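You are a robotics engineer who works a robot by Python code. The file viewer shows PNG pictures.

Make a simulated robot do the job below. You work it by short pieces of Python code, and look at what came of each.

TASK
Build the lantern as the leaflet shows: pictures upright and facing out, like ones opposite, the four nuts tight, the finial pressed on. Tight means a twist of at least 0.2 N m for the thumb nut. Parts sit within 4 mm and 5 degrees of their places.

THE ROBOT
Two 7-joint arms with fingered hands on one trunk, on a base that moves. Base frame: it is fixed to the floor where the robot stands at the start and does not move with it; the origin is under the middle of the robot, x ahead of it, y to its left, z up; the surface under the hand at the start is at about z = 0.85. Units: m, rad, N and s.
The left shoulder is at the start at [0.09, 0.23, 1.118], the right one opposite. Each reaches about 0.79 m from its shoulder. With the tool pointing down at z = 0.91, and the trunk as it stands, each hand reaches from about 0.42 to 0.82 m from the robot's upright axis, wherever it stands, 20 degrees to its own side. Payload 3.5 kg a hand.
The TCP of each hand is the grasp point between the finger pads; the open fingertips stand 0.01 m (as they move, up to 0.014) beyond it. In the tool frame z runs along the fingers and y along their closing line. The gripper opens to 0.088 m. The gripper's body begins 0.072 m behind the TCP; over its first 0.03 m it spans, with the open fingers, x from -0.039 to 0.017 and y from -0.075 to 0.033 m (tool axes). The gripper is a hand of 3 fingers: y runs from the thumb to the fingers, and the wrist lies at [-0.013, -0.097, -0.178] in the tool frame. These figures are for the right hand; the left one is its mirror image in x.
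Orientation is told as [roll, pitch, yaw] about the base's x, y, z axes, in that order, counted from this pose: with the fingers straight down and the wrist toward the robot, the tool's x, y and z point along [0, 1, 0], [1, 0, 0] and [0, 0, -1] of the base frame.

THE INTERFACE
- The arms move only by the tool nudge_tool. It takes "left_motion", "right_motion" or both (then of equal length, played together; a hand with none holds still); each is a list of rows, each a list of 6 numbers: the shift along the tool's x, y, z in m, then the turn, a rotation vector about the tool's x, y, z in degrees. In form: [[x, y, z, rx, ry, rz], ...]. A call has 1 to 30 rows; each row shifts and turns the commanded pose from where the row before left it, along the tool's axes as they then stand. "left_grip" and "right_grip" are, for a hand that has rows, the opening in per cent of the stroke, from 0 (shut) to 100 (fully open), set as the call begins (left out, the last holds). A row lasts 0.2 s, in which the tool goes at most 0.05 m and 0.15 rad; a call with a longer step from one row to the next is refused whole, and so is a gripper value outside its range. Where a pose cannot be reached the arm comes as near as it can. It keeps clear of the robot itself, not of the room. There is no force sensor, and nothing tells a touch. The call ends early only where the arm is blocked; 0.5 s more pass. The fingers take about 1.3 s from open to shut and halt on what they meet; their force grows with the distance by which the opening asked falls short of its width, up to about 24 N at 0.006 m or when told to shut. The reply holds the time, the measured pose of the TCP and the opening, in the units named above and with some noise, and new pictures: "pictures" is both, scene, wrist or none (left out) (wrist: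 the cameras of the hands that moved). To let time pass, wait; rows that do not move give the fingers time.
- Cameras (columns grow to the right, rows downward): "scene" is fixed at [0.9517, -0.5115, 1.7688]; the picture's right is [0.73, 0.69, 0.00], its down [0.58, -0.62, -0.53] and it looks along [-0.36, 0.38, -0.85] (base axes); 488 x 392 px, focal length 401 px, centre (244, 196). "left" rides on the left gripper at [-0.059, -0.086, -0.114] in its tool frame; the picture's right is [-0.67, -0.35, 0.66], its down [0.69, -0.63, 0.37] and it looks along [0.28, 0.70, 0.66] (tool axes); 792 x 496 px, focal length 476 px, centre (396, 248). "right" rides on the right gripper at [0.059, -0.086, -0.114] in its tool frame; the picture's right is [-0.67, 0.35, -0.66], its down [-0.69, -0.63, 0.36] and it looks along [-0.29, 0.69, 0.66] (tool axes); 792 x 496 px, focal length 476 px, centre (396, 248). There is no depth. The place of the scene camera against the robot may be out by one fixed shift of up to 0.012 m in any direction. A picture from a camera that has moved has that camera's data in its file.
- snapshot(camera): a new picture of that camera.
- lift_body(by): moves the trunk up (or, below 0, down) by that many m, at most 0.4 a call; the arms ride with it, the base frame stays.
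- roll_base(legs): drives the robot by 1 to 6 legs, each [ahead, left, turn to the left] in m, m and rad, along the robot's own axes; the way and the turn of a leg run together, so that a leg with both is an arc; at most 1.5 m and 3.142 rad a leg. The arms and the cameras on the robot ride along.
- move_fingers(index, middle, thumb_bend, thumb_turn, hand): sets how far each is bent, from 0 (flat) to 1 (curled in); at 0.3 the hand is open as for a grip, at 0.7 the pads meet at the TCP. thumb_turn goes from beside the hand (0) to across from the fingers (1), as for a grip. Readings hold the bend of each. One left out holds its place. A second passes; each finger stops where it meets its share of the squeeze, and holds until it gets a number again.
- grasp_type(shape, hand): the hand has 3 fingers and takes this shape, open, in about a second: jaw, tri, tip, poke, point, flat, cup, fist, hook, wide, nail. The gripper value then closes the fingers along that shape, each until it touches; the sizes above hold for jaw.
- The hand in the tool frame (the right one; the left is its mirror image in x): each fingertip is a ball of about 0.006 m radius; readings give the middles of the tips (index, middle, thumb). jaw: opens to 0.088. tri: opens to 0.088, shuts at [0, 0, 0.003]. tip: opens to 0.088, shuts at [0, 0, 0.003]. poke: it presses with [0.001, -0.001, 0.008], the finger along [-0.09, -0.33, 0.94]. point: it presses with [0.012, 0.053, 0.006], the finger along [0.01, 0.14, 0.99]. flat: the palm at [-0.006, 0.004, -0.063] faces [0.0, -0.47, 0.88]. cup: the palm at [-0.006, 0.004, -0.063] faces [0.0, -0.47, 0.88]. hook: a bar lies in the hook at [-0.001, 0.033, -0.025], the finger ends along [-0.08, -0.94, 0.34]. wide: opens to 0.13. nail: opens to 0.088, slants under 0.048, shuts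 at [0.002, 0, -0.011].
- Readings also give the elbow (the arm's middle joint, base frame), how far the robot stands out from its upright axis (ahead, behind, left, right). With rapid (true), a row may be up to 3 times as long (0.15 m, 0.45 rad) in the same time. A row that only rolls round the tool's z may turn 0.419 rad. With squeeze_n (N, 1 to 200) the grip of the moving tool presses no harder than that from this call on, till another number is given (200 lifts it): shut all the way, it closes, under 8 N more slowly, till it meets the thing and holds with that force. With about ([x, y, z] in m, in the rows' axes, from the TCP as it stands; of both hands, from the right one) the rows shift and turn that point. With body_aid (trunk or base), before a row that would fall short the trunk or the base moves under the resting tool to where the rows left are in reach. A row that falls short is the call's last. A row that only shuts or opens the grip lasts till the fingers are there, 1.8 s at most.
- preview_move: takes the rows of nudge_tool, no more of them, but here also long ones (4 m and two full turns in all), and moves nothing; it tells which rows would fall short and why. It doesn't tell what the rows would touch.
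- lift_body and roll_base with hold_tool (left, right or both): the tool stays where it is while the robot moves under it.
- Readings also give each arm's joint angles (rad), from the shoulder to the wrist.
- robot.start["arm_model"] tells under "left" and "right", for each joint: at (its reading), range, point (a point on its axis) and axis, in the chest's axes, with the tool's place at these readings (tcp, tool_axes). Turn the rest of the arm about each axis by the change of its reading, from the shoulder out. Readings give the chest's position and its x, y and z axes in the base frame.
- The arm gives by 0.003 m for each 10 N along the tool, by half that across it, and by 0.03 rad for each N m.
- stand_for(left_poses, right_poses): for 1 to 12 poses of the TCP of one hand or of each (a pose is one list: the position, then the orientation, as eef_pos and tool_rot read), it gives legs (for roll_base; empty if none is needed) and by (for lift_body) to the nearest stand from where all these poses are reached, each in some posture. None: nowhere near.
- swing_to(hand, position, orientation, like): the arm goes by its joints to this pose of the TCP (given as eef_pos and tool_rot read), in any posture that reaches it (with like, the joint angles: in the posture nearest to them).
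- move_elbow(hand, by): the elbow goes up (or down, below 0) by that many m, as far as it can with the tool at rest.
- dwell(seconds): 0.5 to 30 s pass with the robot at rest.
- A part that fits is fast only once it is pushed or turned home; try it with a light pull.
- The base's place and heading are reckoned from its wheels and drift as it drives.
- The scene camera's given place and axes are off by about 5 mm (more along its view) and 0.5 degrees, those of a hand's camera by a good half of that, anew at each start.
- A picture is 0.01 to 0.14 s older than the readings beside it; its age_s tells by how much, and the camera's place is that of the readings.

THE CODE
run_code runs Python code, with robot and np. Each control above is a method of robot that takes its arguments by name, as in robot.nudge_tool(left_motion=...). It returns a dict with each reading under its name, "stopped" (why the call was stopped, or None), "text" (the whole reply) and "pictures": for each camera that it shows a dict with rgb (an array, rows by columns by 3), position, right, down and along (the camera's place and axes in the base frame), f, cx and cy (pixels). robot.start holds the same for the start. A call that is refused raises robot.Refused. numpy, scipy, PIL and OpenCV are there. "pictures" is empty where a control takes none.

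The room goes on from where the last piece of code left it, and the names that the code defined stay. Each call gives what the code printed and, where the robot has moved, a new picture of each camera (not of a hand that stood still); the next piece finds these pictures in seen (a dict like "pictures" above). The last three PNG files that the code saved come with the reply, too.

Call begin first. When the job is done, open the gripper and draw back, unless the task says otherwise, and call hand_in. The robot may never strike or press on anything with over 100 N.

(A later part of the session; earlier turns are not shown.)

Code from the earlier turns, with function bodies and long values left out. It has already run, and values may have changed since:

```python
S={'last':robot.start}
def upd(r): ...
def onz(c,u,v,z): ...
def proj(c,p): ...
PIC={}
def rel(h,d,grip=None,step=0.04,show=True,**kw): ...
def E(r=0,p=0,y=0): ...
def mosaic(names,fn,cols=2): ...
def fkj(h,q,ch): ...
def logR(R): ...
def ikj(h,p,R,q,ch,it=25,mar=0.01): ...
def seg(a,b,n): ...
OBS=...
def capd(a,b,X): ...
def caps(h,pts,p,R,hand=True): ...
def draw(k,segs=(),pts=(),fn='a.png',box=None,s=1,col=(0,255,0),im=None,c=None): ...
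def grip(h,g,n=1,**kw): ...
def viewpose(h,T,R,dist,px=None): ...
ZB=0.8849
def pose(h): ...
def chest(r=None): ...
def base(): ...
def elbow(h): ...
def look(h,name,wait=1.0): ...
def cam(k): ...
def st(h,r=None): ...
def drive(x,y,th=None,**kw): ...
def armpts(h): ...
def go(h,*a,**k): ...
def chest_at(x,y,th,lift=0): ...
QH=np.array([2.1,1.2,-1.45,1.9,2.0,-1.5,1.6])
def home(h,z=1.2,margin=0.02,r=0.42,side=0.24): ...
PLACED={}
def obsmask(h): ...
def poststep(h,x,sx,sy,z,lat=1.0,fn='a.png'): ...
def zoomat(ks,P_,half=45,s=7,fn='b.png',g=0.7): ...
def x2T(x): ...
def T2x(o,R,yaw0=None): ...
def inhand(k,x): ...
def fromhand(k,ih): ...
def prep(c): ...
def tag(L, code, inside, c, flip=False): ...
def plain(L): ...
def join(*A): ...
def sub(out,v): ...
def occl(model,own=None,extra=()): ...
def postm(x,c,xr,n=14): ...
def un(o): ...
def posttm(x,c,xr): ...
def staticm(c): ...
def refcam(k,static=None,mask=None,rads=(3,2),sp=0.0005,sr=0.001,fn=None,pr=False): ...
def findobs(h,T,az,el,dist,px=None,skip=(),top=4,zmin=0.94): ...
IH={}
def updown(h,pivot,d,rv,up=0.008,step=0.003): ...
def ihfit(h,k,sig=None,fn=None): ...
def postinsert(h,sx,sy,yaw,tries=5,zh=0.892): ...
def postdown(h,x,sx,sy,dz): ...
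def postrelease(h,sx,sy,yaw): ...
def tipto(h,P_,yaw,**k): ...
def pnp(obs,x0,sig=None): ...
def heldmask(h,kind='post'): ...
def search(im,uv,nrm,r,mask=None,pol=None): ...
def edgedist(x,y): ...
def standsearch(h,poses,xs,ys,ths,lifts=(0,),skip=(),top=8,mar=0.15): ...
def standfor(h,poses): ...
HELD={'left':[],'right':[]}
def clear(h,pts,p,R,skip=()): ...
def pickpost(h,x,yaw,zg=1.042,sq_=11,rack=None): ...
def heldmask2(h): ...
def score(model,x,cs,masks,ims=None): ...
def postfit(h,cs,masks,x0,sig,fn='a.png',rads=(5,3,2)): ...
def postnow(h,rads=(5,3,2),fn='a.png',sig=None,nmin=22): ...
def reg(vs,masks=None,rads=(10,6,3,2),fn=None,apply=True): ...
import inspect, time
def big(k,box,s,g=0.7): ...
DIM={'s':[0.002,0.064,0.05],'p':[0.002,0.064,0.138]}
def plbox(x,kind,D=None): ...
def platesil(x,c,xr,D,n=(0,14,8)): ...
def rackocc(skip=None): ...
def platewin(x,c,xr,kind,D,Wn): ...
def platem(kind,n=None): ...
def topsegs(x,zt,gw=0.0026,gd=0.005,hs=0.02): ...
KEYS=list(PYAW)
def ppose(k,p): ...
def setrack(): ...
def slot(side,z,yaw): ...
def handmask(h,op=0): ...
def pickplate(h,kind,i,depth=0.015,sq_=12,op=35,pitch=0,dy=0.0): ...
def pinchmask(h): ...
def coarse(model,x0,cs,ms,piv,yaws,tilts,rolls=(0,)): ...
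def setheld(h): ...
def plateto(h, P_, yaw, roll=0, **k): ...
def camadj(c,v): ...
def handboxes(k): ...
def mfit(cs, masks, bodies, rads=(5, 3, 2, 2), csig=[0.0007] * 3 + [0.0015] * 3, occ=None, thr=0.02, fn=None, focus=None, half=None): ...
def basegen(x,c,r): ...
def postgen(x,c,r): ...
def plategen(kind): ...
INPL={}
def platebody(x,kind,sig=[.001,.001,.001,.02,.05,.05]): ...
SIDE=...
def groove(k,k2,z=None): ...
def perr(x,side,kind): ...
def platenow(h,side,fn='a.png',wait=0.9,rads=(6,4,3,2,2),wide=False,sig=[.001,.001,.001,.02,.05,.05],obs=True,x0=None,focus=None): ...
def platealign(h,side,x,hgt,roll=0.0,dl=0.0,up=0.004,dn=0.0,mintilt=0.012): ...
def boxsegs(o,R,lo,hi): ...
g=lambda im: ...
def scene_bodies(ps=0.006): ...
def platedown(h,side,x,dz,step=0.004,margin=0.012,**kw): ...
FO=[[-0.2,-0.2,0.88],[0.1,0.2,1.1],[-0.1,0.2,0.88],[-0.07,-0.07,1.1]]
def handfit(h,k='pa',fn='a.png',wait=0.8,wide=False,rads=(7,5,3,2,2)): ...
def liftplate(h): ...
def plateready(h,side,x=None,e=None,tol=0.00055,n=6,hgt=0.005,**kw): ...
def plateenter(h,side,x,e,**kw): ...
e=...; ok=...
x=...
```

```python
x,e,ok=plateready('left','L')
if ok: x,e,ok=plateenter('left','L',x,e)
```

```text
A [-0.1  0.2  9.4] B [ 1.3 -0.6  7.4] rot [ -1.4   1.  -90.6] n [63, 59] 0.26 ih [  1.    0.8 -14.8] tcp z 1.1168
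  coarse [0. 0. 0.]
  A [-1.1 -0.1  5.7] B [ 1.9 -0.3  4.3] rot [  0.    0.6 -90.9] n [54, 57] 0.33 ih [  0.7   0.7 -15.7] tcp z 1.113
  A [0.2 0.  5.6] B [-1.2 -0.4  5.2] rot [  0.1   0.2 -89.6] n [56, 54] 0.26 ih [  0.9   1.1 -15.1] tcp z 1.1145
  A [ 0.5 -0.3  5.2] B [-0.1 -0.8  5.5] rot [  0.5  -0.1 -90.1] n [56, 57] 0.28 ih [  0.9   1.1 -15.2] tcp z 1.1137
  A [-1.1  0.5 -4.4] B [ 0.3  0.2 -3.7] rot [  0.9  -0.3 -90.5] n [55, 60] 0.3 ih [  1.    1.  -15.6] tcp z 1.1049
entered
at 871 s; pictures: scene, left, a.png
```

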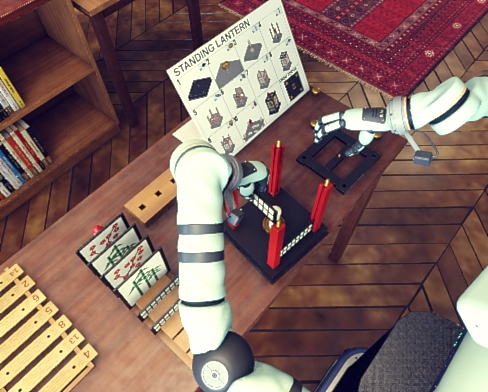

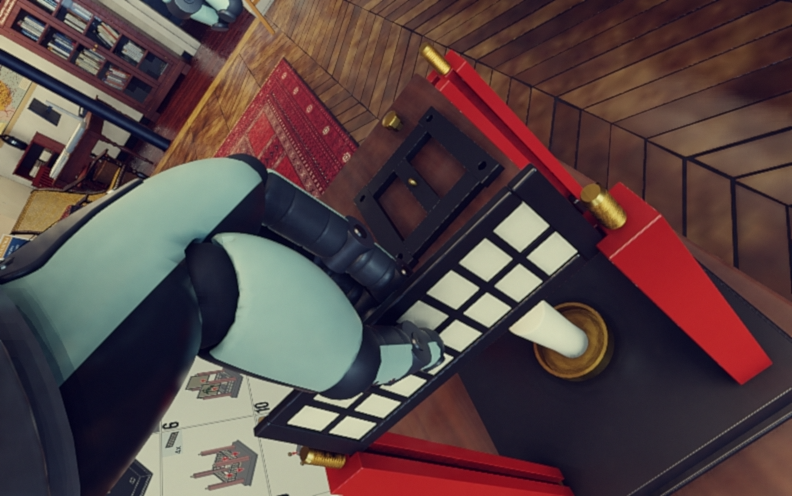

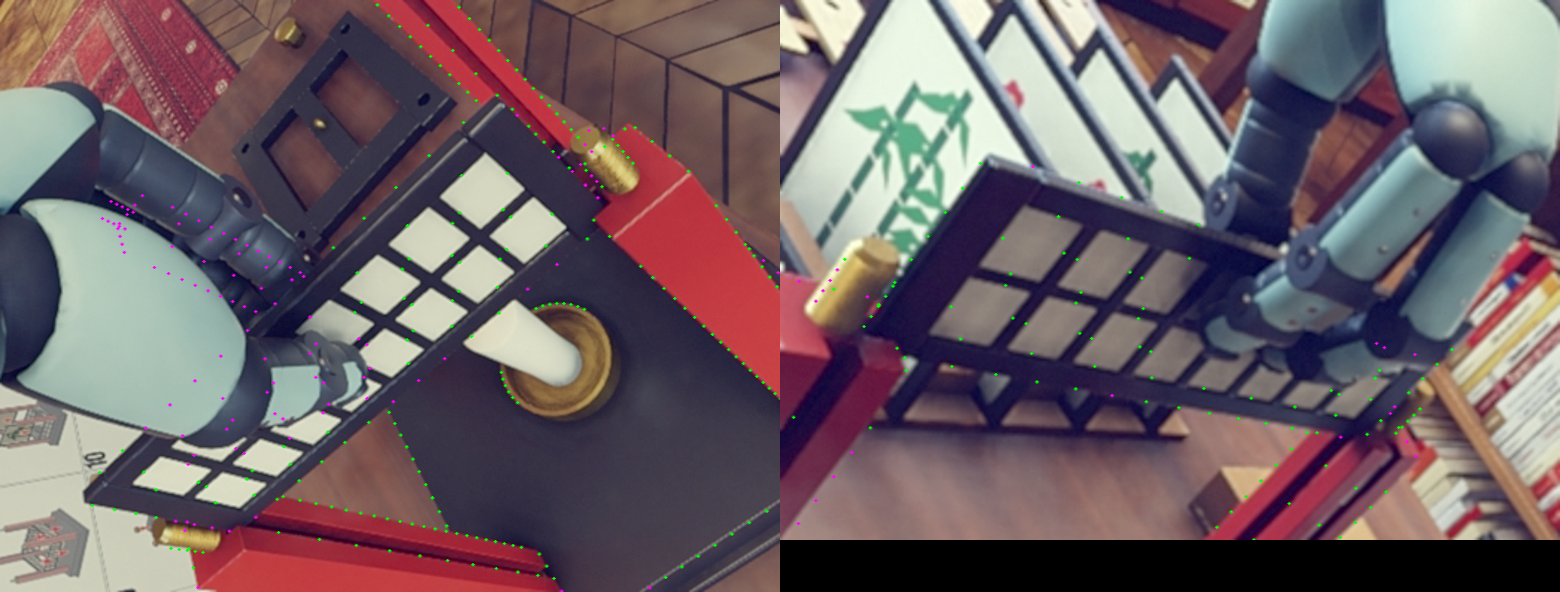

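```python
x,e=platedown('left','L',x,-0.025,step=0.003,fn=None)
x,e=platedown('left','L',x,-0.05,fn=None)
x,e=platedown('left','L',x,-0.05,fn=None)
x,e=platedown('left','L',x,-(x[2]-0.0498-ZB)+0.012,focus=FO)
```

```text
A [  0.9  -0.7 -29.2] B [  0.7  -1.2 -28.5] rot [  2.1  -0.3 -90. ] n [54, 47] 0.32 ih [  0.9   1.5 -15.7] tcp z 1.0796
   clear (0.061, 'palm', 'lantern') slip mm [-0.1  0.5 -0.1] top [-0.0004  0.0694  1.0948]
  A [  0.4  -0.8 -79.3] B [  0.5  -1.4 -78.8] rot [  1.1  -0.2 -90.1] n [52, 36] 0.35 ih [  0.7   0.9 -15.9] tcp z 1.03
   clear (0.031, 'palm', 'lantern') slip mm [-0.1 -0.6 -0.2] top [-0.0004  0.0702  1.0446]
  A [   0.3   -0.1 -127.4] B [   1.    -0.7 -127.5] rot [  0.6   0.  -90.1] n [40, 19] 0.22 ih [  0.8   0.7 -15.5] tcp z 0.9812
   clear (0.029, 'palm', 'lantern') slip mm [ 0.1 -0.2  0.4] top [0.0002 0.0694 0.9963]
  A [   1.    -0.7 -177.8] B [   0.8   -1.2 -178.2] rot [  0.5   0.2 -90. ] n [41, 6] 0.15 ih [  1.    1.  -14.9] tcp z 0.9304
   clear (0.027, 'palm', 'lantern') slip mm [0.2 0.3 0.6] top [-0.0006  0.0692  0.9457]
at 886 s; pictures: scene, left, a.png
```

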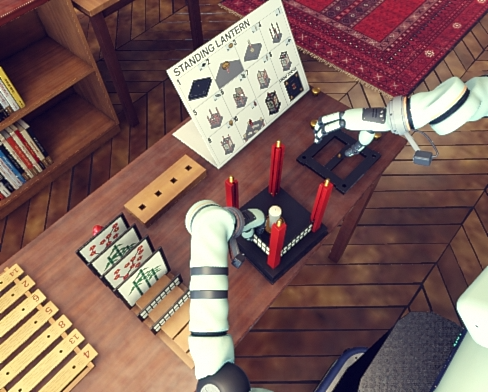

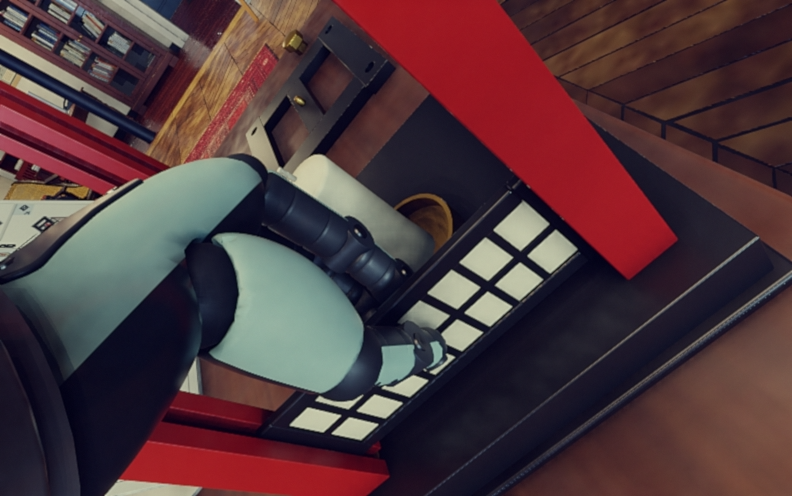

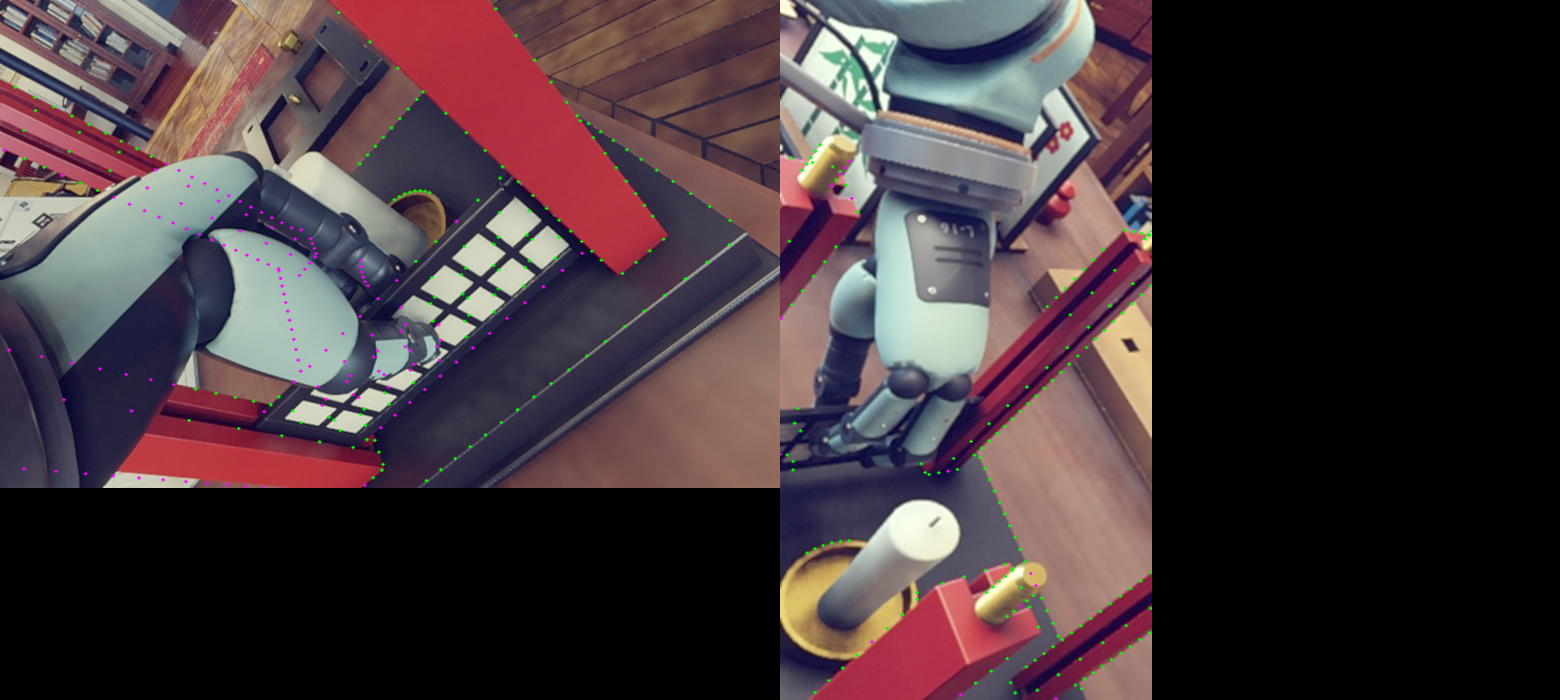

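```python
print(S['last']['left_bend'],S['last']['left_fingertips'])
r=upd(robot.move_fingers(index=0.72,middle=0.72,thumb_bend=0.72,hand='left'));print(r['text'][:600])
for i in range(8):
    x=handfit('left',wait=1.0,fn=None);print(S['last']['left_bend'],x[2].round(4))
```

```text
[0.69, 0.69, 0.69, 1.0] [[-0.0059, 0.0059, 0.0035], [0.009, 0.0067, 0.0028], [0.0003, -0.0073, 0.0015]]
t: 886.5
left_eef_pos: [0.6398, -0.2139, 0.9306]
left_tool_rot: [0.004, -0.046, 1.492]
left_grip_width: 0.0
left_shape: fingers
left_bend: [0.69, 0.7, 0.69, 1.0]
left_fingertips: [[-0.0051, 0.0054, 0.0029], [0.0101, 0.0073, 0.0025], [-0.0005, -0.0068, 0.0019]]
left_joint angles: [1.401, 0.538, -0.721, 1.285, 2.154, -1.696, -0.278]
left_elbow: [0.8338, -0.4956, 1.0269]
right_eef_pos: [0.7019, -0.0555, 1.1674]
right_tool_rot: [0.006, -0.399, -2.63]
right_grip_width: 0.0542
right_shape: jaw
right_bend: [0.45, 0.45, 0.45, 0.99]
right_fingertips: [[0.005, 0.0321, 0.003], [-0.0098, 0.0335, 0.0036], 
  in hand [  1.4   1.2 -15.3] rot [  0.9  -0.7 -89.6] [40] 0.14 [[-0.0051, 0.0054, 0.0029], [0.0101, 0.0073, 0.0025], [-0.0005, -0.0068, 0.0019]]
[0.69, 0.7, 0.69, 1.0] 0.9458
  in hand [  1.4   1.1 -15.4] rot [  1.   -0.6 -89.6] [40] 0.13 [[-0.0051, 0.0054, 0.0029], [0.0101, 0.0073, 0.0025], [-0.0005, -0.0068, 0.0019]]
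[0.69, 0.7, 0.69, 1.0] 0.9458
  in hand [  1.4   1.1 -15.4] rot [  1.   -0.6 -89.6] [40] 0.12 [[-0.0051, 0.0054, 0.0029], [0.0101, 0.0073, 0.0025], [-0.0005, -0.0068, 0.0019]]
[0.69, 0.7, 0.69, 1.0] 0.9459
  in hand [  1.4   1.2 -15.3] rot [  1.   -0.7 -89.6] [40] 0.13 [[-0.0051, 0.0054, 0.0029], [0.0101, 0.0073, 0.0025], [-0.0005, -0.0068, 0.0019]]
[0.69, 0.7, 0.69, 1.0] 0.9458
  in hand [  1.4   1.2 -15.3] rot [  1.   -0.7 -89.6] [40] 0.14 [[-0.0051, 0.0054, 0.0029], [0.0101, 0.0073, 0.0025], [-0.0005, -0.0068, 0.0019]]
[0.69, 0.7, 0.69, 1.0] 0.9458
  in hand [  1.4   1.1 -15.4] rot [  1.   -0.7 -89.6] [40] 0.13 [[-0.0051, 0.0054, 0.0029], [0.0101, 0.0073, 0.0025], [-0.0005, -0.0068, 0.0019]]
[0.69, 0.7, 0.69, 1.0] 0.9458
  in hand [  1.4   1.1 -15.4] rot [  1.   -0.6 -89.6] [40] 0.13 [[-0.0051, 0.0054, 0.0029], [0.0101, 0.0073, 0.0025], [-0.0005, -0.0068, 0.0019]]
[0.69, 0.7, 0.69, 1.0] 0.9459
  in hand [  1.4   1.1 -15.4] rot [  0.9  -0.7 -89.6] [40] 0.14 [[-0.0051, 0.0054, 0.0029], [0.0101, 0.0073, 0.0025], [-0.0005, -0.0068, 0.0019]]
[0.69, 0.7, 0.69, 1.0] 0.9459
at 895 s; pictures: scene
```

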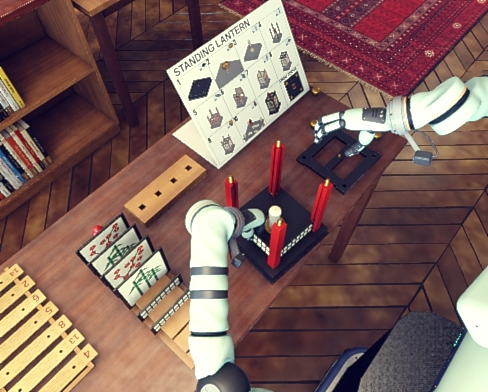

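```python
def platerelease(h,side,zbot,up=0.16):
    kind=S['kind'];grip(h,22,n=3);HELD[h]=[]
    rel(h,[0,0,0.03],step=0.008,show=False);rel(h,[0,0,up],step=0.02)
    a,b=SIDE[side];INPL[side+kind]=(kind,np.r_[(np.array(a)+b)/2,zbot+DIM[kind][2],0,0,0 if side in 'NF' else np.pi/2])
x,e=platedown('left','L',x,-(x[2]-0.0498-ZB)-0.0012,step=0.003,focus=FO)
print('gap mm',(x[2]-0.0498-ZB)*1000)
if x[2]-0.0498-ZB<0.003: platerelease('left','L',ZB,0.19)
print(S['last']['left_shape'],S['last']['left_bend'])
look('left','t1',0.5);look('right','t2',0)
```

```text
A [   0.9   -0.1 -188.9] B [  -0.4   -0.9 -189. ] rot [  0.2   0.1 -89.3] n [38, 1] 0.11 ih [  1.9   1.2 -15.9] tcp z 0.9194
   clear (0.028, 'palm', 'lantern') slip mm [ 0.4  0.1 -0.4] top [-0.0001  0.0703  0.9348]
gap mm 0.06983296847073994
left t 898.5 p [-0.0006  0.0703  0.9175] rpy [  0.3  -2.5 -89.5] w 0.0187 q [ 1.38  0.53 -0.72  1.29  2.13 -1.68 -0.3 ] stop None
left t 902.1 p [-0.0019  0.0719  1.139 ] rpy [  0.3  -2.5 -89.5] w 0.0187 q [ 1.86  0.58 -0.72  1.    2.55 -2.01 -0.05] stop None
   moved mm [ -2.9   3.7 191.5]
jaw [0.61, 0.62, 0.62, 1.0]
at 903 s; pictures: scene, left, a.png
```

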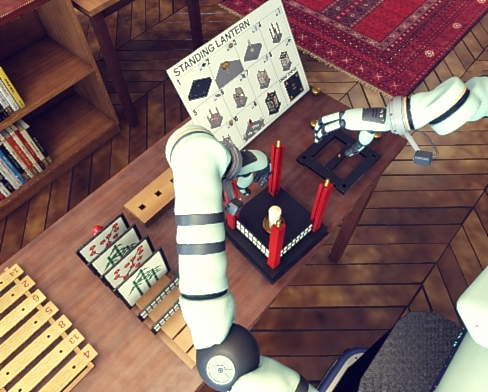

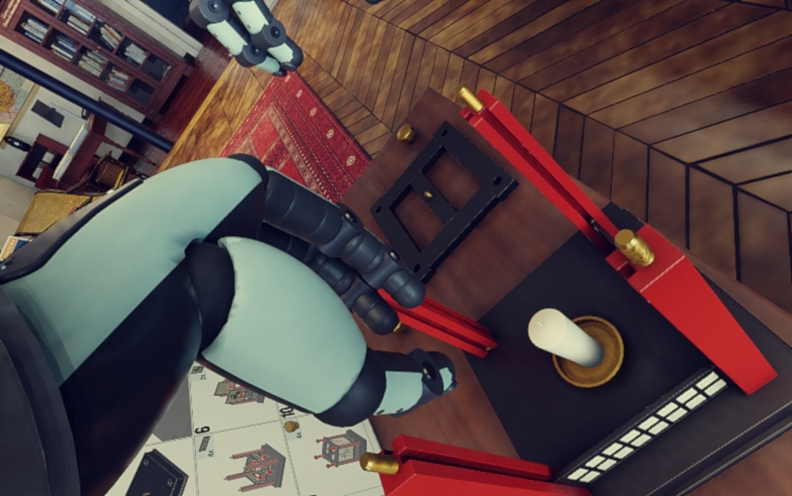

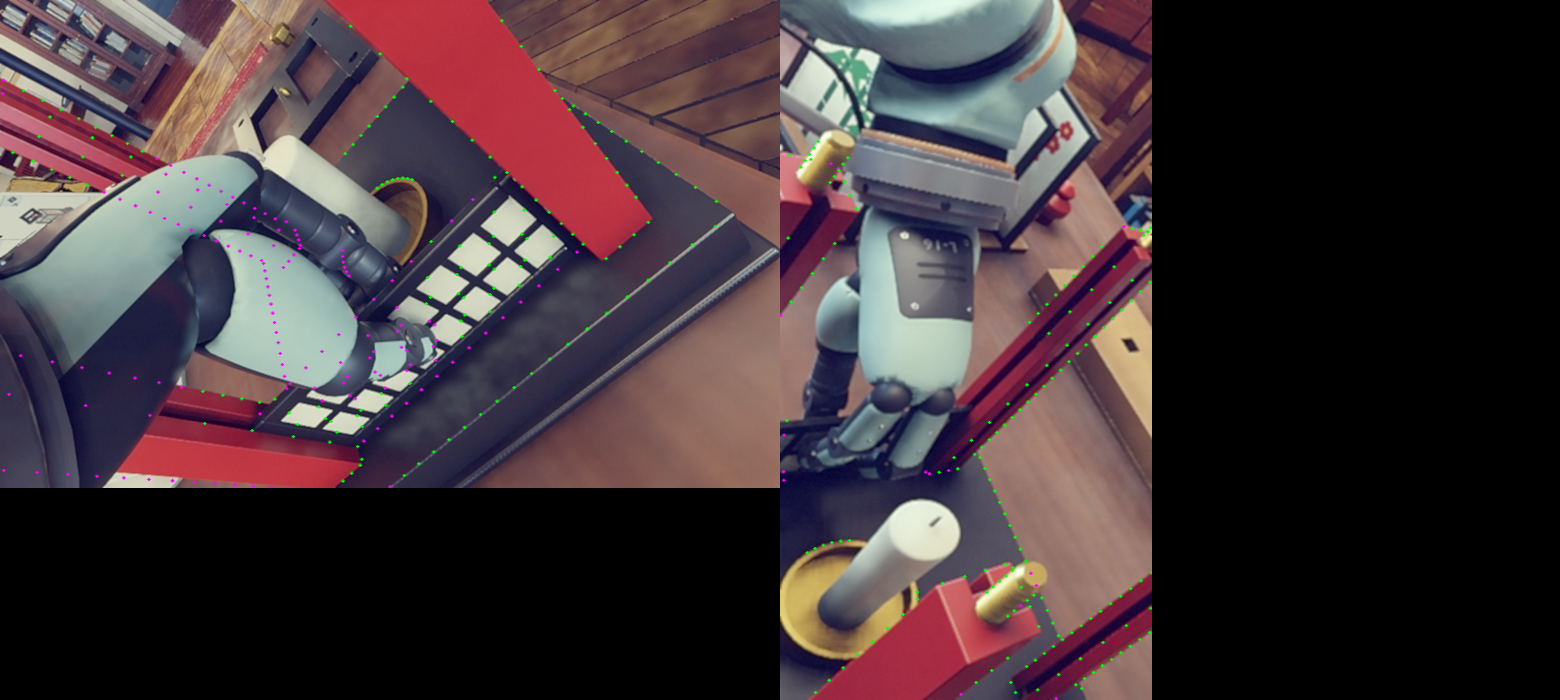

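```python
def clearparts(h,pts,p,R):
    X=np.vstack([seg([x,y,0.885],[x,y,1.088],30) for x,y in KEYS]);return {nm:round(float(capd(a,b,X)-r-0.008),3) for nm,a,b,r in caps(h,pts,p,R)}
def nullsweep(h,p,R,q,ch,n=12,st_=0.08):
    out=[(q,fkj(h,q,ch)[2])]
    for sg in (1,-1):
        qq=q.copy();v0=None
        for i in range(n):
            J=fkj(h,qq,ch)[3];v=np.linalg.svd(J)[2][-1]
            v=v*(sg*np.sign(v[2]) if v0 is None else np.sign(v@v0));v0=v
            q2,e,pts=ikj(h,p,R,qq+st_*v,ch,20,0.05)
            if e>0.001 or np.linalg.norm(q2-qq)<0.02: break
            qq=q2;out.append((qq,pts))
    return out
res=[]
for h,ys in [('right',(0.2,0.3,0.4,0.5)),('left',(-0.2,-0.3,-0.4))]:
  for sx in (-0.46,-0.52,-0.58):
    for sy in ys:
      if edgedist(sx,sy)<0.28: continue
      for lf in (0.0,0.1,0.2):
        ch=chest_at(sx,sy,7,lf);p=np.array([0.07,0,0.925]);R=E(0,0,0)
        q,e,pts=ikj(h,p+[0,0,0.15],R,QH.copy(),ch,60,0.05);q,e,pts=ikj(h,p,R,q,ch,60,0.05)
        if e>0.001: continue
        cp=clearparts(h,pts,p,R);best=max(nullsweep(h,p,R,q,ch),key=lambda a:clearparts(h,a[1],p,R)['fore']);cb=clearparts(h,best[1],p,R)
        res.append((cp['fore'],h,sx,sy,lf,pts[3].round(2),q.round(2),cb['fore'],best[1][3].round(2)))
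res.sort(key=lambda a:-a[0])
for r in res[:14]: print(r)
print(cp)
```

```text
(0.011, 'right', -0.46, 0.5, 0.2, array([-0.24,  0.01,  1.3 ]), array([ 0.96,  1.42, -1.74,  1.25,  1.94, -0.16,  0.09]), 0.012, array([-0.24,  0.01,  1.3 ]))
(0.011, 'right', -0.52, 0.5, 0.2, array([-0.27,  0.04,  1.25]), array([ 0.9 ,  1.21, -1.52,  0.89,  2.23, -0.4 , -0.19]), 0.013, array([-0.25,  0.05,  1.28]))
(0.01, 'right', -0.58, 0.5, 0.1, array([-0.29,  0.05,  1.19]), array([ 1.18,  1.29, -1.48,  0.84,  2.22, -0.68, -0.05]), 0.012, array([-0.28,  0.07,  1.22]))
(0.009, 'right', -0.46, 0.5, 0.1, array([-0.26, -0.  ,  1.26]), array([ 1.34,  1.71, -1.87,  1.53,  1.85, -0.34,  0.28]), 0.011, array([-0.25,  0.01,  1.28]))
(0.009, 'right', -0.52, 0.5, 0.1, array([-0.28,  0.02,  1.23]), array([ 1.23,  1.53, -1.68,  1.25,  2.07, -0.48,  0.11]), 0.011, array([-0.27,  0.03,  1.26]))
(0.007, 'right', -0.58, 0.4, 0.2, array([-0.28, -0.  ,  1.24]), array([ 1.04,  1.  , -1.55,  0.81,  1.83, -0.46,  0.29]), 0.01, array([-0.26,  0.01,  1.26]))
(0.006, 'right', -0.52, 0.4, 0.2, array([-0.25, -0.05,  1.28]), array([ 1.08,  1.22, -1.73,  1.24,  1.27, -0.34,  0.92]), 0.011, array([-0.22, -0.02,  1.32]))
(0.006, 'right', -0.58, 0.5, 0.0, array([-0.31,  0.02,  1.15]), array([ 1.48,  1.61, -1.52,  1.17,  2.14, -0.84,  0.18]), 0.009, array([-0.3 ,  0.04,  1.19]))
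(0.006, 'left', -0.58, -0.3, 0.2, array([-0.29, -0.01,  1.21]), array([ 1.19,  0.35, -1.39,  0.3 ,  1.73, -0.63,  0.23]), 0.007, array([-0.29, -0.01,  1.21]))
(0.005, 'right', -0.46, 0.4, 0.2, array([-0.23, -0.08,  1.3 ]), array([ 1.01,  1.38, -1.71,  1.54,  0.81, -0.4 ,  1.38]), 0.01, array([-0.2 , -0.06,  1.33]))
(0.005, 'left', -0.52, -0.4, 0.2, array([-0.28,  0.02,  1.23]), array([ 1.13,  0.81, -1.54,  0.87,  1.62, -0.52,  0.43]), 0.01, array([-0.26, -0.  ,  1.28]))
(0.004, 'right', -0.46, 0.5, 0.0, array([-0.3 , -0.01,  1.18]), array([ 1.72,  2.02, -1.84,  1.72,  1.93, -0.71,  0.33]), 0.005, array([-0.3 , -0.  ,  1.19]))
(0.004, 'right', -0.52, 0.5, 0.0, array([-0.3 ,  0.  ,  1.18]), array([ 1.58,  1.83, -1.68,  1.48,  2.04, -0.74,  0.26]), 0.006, array([-0.3 ,  0.01,  1.19]))
(0.003, 'left', -0.46, -0.4, 0.2, array([-0.26,  0.07,  1.26]), array([ 1.12,  1.03, -1.62,  1.28,  1.2 , -0.48,  0.91]), 0.01, array([-0.22,  0.04,  1.31]))
{'upper': 0.191, 'fore': 0.002, 'wrist': 0.015, 'cuff': 0.029, 'cam': 0.019, 'palm': 0.019}
at 903 s; pictures: none, as the robot has not moved
```

```python
go('left',[0.0,0.20,1.14],E(0,0,-40),show=False)
go('right',[-0.08,-0.14,1.22],E(0,-23,34),show=False)
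p,R=pose('left');T=p+R@[-0.04,-0.09,-0.14]
res=findobs('right',T,-115,12,0.40,px=(200,170),top=4)
r_=min(res[:6],key=lambda r:np.linalg.norm(logR(r[2]@pose('right')[1].T)))
go('right',r_[1],r_[2]);look('right','w1')
def drawcaps(k,h,box=None,s=2):
    c=cam(k);p,R,pts=armpts(h);sg=[]
    for nm,a,b,r in caps(h,pts,p,R)[1:]:
        v=(a+b)/2-c['position'];w=np.cross(b-a,v);w/=np.linalg.norm(w);sg+=[(a+r*w,b+r*w),(a-r*w,b-r*w)]
        for q in (a,b):
            v=q-c['position'];v/=np.linalg.norm(v);e1=np.cross(v,[0,0,1]);e1/=np.linalg.norm(e1);e2=np.cross(v,e1);cc=[q+r*(np.cos(t)*e1+np.sin(t)*e2) for t in np.linspace(0,2*np.pi,25)];sg+=list(zip(cc[:-1],cc[1:]))
    m=1 if h=='right' else -1
    return draw(k,segs=sg,pts=[p+R@[m*0.059,-0.086,-0.114]],fn=None,box=box,s=s)
mosaic([drawcaps('w1','left',[0,0,500,400],3)],'a.png',1)
```

```text
1.66 [-0.15  -0.041  1.301] [ 32. -32.  34.] (200, 170) (0.206, 'upper', 'table') 0.198
1.66 [-0.142 -0.04   1.318] [ 16. -38.  47.] (200, 170) (0.207, 'upper', 'table') 0.201
1.63 [-0.138 -0.038  1.337] [ -3. -41.  62.] (200, 170) (0.207, 'upper', 'table') 0.208
1.62 [-0.161 -0.039  1.286] [ 46. -24.  25.] (200, 170) (0.206, 'upper', 'table') 0.198
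right t 908.7 p [-0.1427 -0.0405  1.3169] rpy [ 15.4 -38.7  46.8] w 0.0542 q [ 2.26  1.61 -1.09  2.09  2.16 -0.84  0.87] stop None
   err mm [-0.9 -0.2 -1.4] deg [-0.  -0.4 -0.1] clear (0.206, 'upper', 'table')
at 910 s; pictures: scene, right, left, a.png
```

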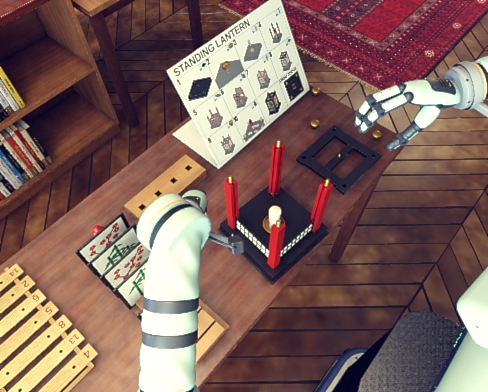

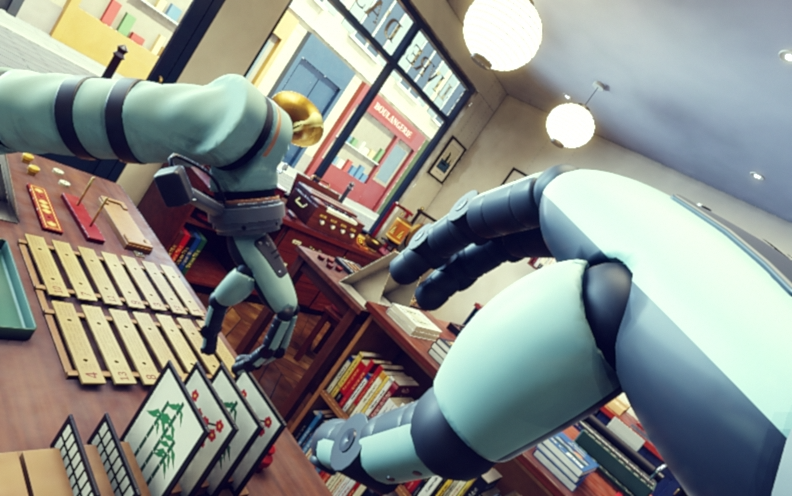

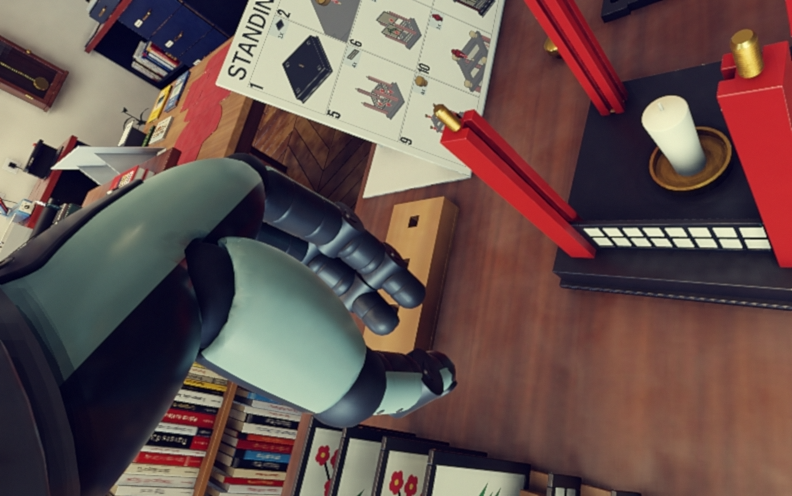

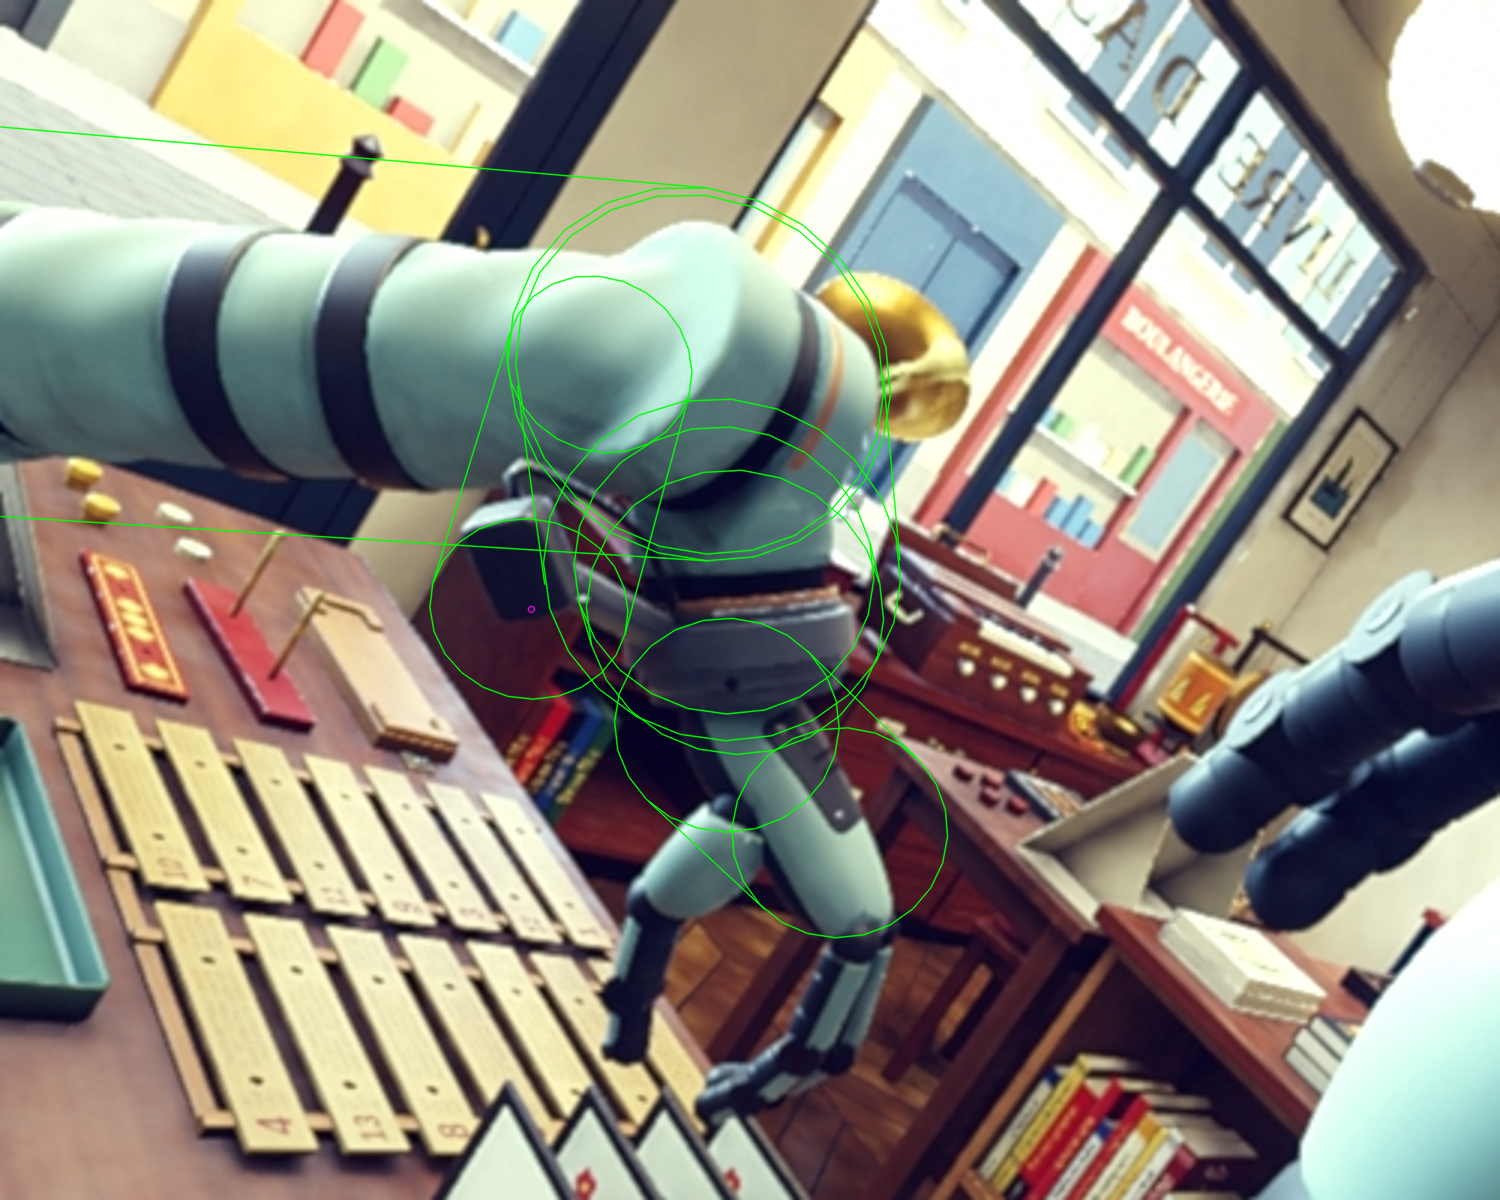

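```python
src=inspect.getsource(caps).replace("('fore',pts[3],pts[5],0.052)","('fore',pts[3],pts[5],0.040)").replace("('cam',T(0.059,-0.086,-0.114),T(0.03,-0.11,-0.17),0.022)","('cam',T(0.062,-0.094,-0.122),T(0.045,-0.095,-0.135),0.024)");exec(src)
go('right',[-0.10,-0.16,1.25],E(0,-10,20),show=False)
res=findobs('left',[-0.45,0.85,0.6],-50,40,0.95,top=5,zmin=1.1)
for k in PIC:
    try:
        c=cam(k);Pm=np.array([-0.5,0.85,0.5])
        if (Pm-c['position'])@c['along']>0.2:
            u,v=proj(c,Pm)
            if 50<u<740 and 30<v<470 and obsmask(c['h'])[int(v),int(u)]: print(k,c['position'].round(2),round(u),round(v))
    except Exception as ex: pass
```

```text
1.34 [0.001 0.429 1.141] [48. 28. 33.] (700, 400) (0.171, 'palm', 'panels') 0.132
1.29 [0.011 0.421 1.126] [45. 39. 22.] (700, 400) (0.149, 'palm', 'panels') 0.101
1.29 [-0.013  0.433  1.156] [48. 16. 43.] (700, 400) (0.193, 'palm', 'panels') 0.162
1.2 [-0.029  0.432  1.168] [46.  5. 52.] (700, 400) (0.205, 'cam', 'panels') 0.189
1.17 [-0.034  0.425  1.152] [54. 29. 49.] (620, 300) (0.179, 'palm', 'panels') 0.157
L4 [ 0.17 -0.28  1.16] 181 97
f8 [ 0.16 -0.63  1.46] 418 121
at 912 s; pictures: scene, right
```

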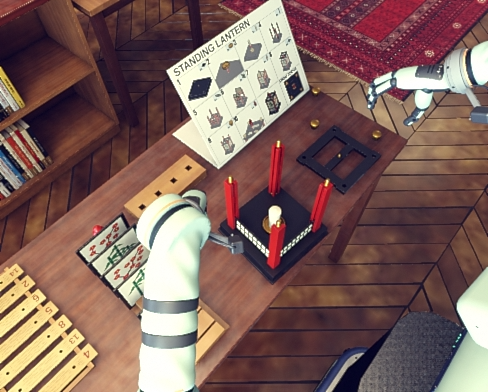

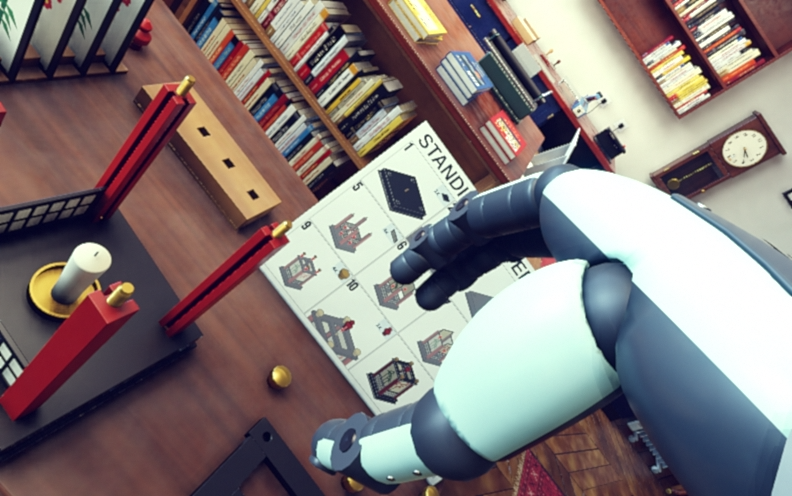

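```python
go('left',[-0.05,0.28,1.2],E(0,0,0),show=False)
go('right',[-0.10,-0.10,1.2],E(0,-10,85));look('right','w2')
sg=[]
for (cx,cy) in [(-0.54,0.42)]:
    pts=[np.array([cx+0.30*np.cos(t),cy+0.30*np.sin(t),0.0]) for t in np.linspace(0,2*np.pi,25)];sg+=list(zip(pts[:-1],pts[1:]))
draw('w2',segs=sg,fn='a.png',s=1.6);
```

```text
right t 917.0 p [-0.1015 -0.1004  1.2008] rpy [  0.2 -10.   85. ] w 0.0542 q [ 2.08  1.48 -1.17  1.78  2.87 -1.46 -0.03] stop None
   err mm [-1.5 -0.4  0.8] deg [0.  0.2 0. ] clear (0.163, 'palm', 'lantern')
at 918 s; pictures: scene, right, left, a.png
```

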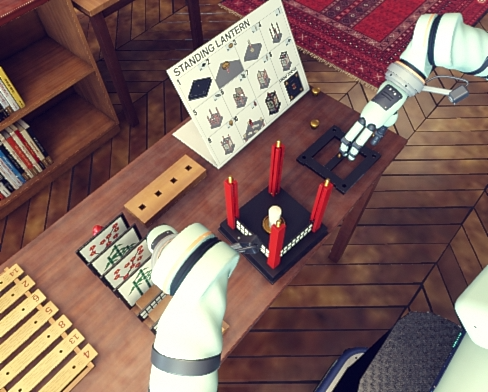

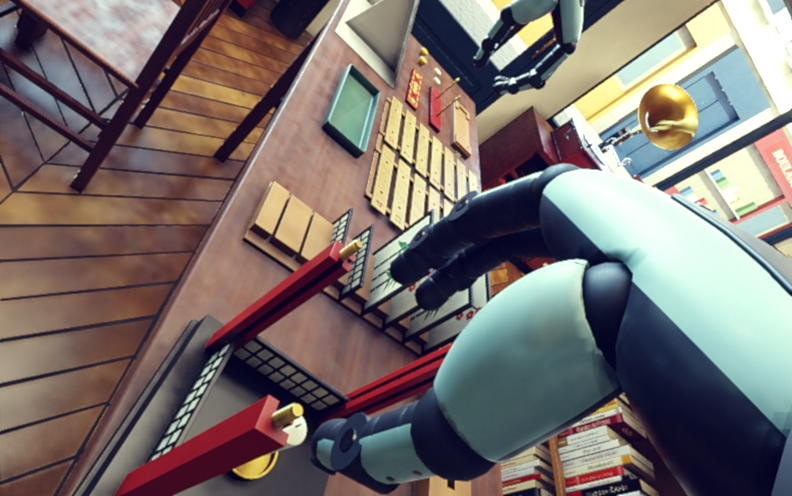

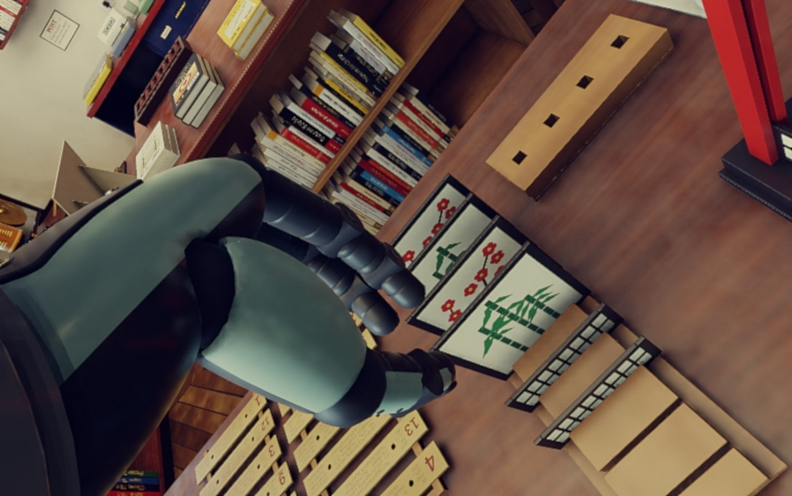

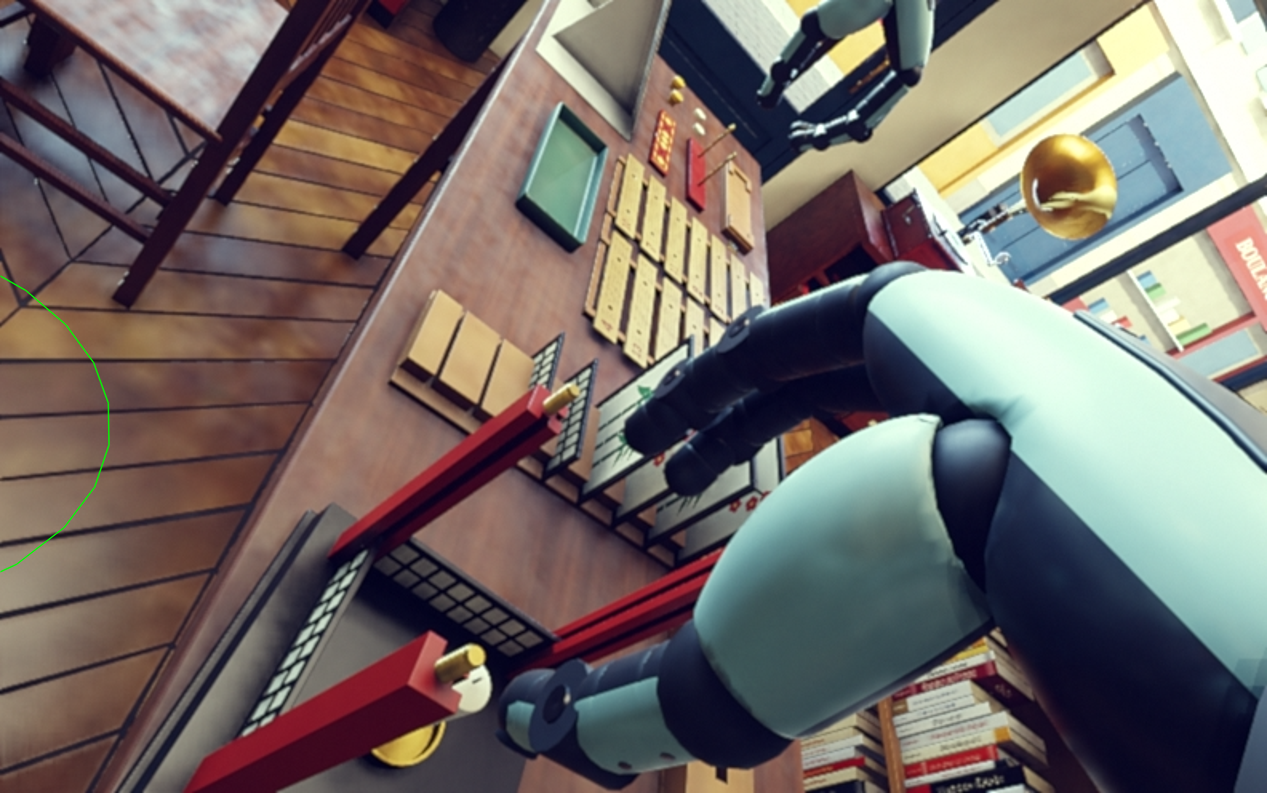

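```python
c=cam('w2');lg=onz(c,78,190,0.0);print(lg,onz(c,139,125,0.0))
OBS['chair']=np.vstack([seg([lg[0]+dx,lg[1]+dy,0.4],[lg[0]+dx,lg[1]+dy,1.0],6) for dx in (0.05,-0.15,-0.35) for dy in (0,0.2,0.4)])
home('right',z=1.2,r=0.45);home('left',z=1.2,r=0.45,side=0.2)
print(elbow('left'),elbow('right'))
upd(robot.lift_body(by=0.1));print(chest()[0]);st('left');st('right')
drive(-0.54,0.35,7)
R=E(0,0,10);p=viewpose('right',[0,0,0.93],R,0.42,(170,200));print(p)
```

```text
[-0.431   0.8151  0.    ] [-0.4773  1.1887  0.    ]
right t 921.2 p [-0.0799 -0.1857  1.2026] rpy [-0.2  0.2  7.2] w 0.0542 q [ 2.44  1.57 -1.44  1.97  2.37 -1.9   1.56] stop None
left t 922.4 p [-0.1336  0.2507  1.2001] rpy [ 0.1 -0.2  7.2] w 0.0187 q [ 2.21  1.42 -1.12  1.97  2.39 -2.06  1.78] stop None
[-0.3705  0.4707  1.2568] [-0.2995 -0.444   1.2671]
[-0.5565 -0.0038  1.1992]
left t 924.2 p [-0.1338  0.2506  1.2997] rpy [0.2 0.2 7.3] w 0.0187 q [ 2.1   1.35 -1.25  1.89  2.26 -1.9   1.63] stop None
right t 924.2 p [-0.0786 -0.1868  1.3001] rpy [-0.1  0.1  7.5] w 0.0542 q [ 2.06  1.47 -1.23  1.89  2.27 -1.88  1.51] stop None
base [-0.5359  0.3529] 7.4 [0.508, 0.263, 0.507, 0.53] None epoch 7
[-0.1192 -0.12    1.1691]
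at 927 s; pictures: scene, right, left
```

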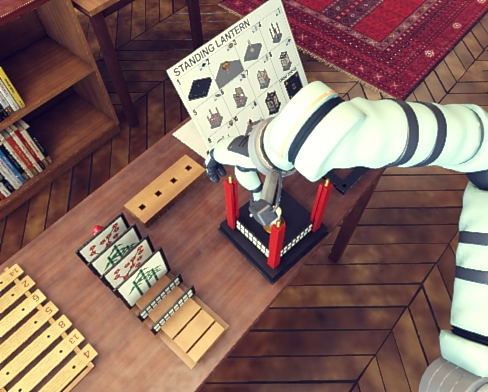

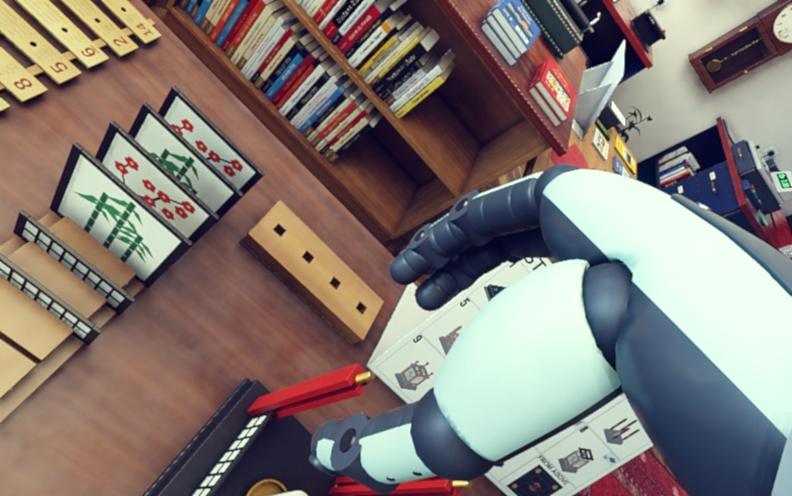

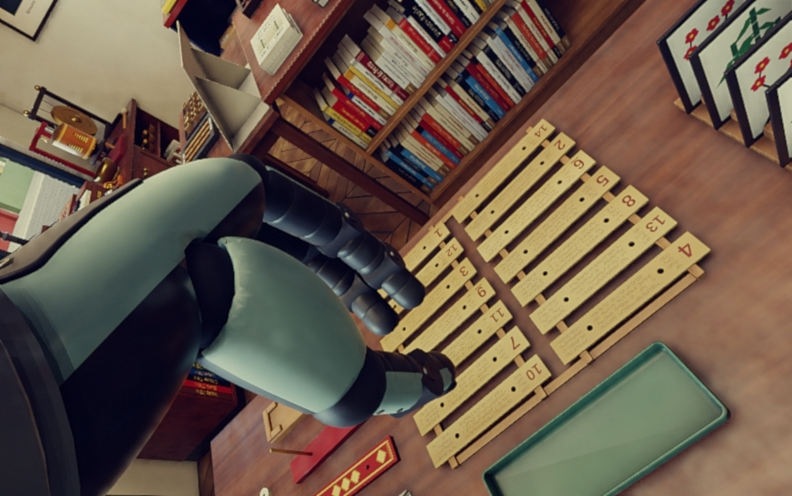

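```python
def register(h,yaw,dist=0.42):
    for k in KEYS: PLACED[k]=ppose(k,np.zeros(3))
    S['occ']=[plbox(x,kind) for kind,x in INPL.values()]
    R=E(0,0,yaw);p=viewpose(h,[0,0,0.93],R,dist,(170,200) if h=='right' else (640,200))
    go(h,[p[0],p[1],max(p[2],1.17)],R,show=False);look(h,'r1');reg(['r1'],fn='b.png');print(base())
register('right',5)
go('right',[-0.03,0.28,1.17],E(0,0,6),show=False)
pickplate('right','s',1,sq_=5)
```

```text
fit [0.0031 0.003  0.0002 0.005 ] sd [0.08 0.04 0.17 0.55] n [234] med res 0.41
[-0.5373  0.3526  0.1235]
  seen [-0.0004  0.3084  0.9077] shift [  1.   -1.5 -44.2] [60] 0.12
  in hand before closing [  0.8  -0.5 -15.1] [43]
right t 945.6 p [0.0004 0.3066 0.8924] rpy [ 0.  -0.1  6.5] w 0.0005 q [ 1.4   0.82 -1.58  1.78  1.08 -1.31  1.95] stop None
[[0.0056, 0.0032, 0.0032], [-0.0103, 0.0043, 0.003], [-0.0002, -0.009, 0.0028]] 0.0001
  in hand [  0.5  -4.  -14.8] [ 0.2 -3.6  6.3]
at 946 s; pictures: scene, right, b.png, a.png
```

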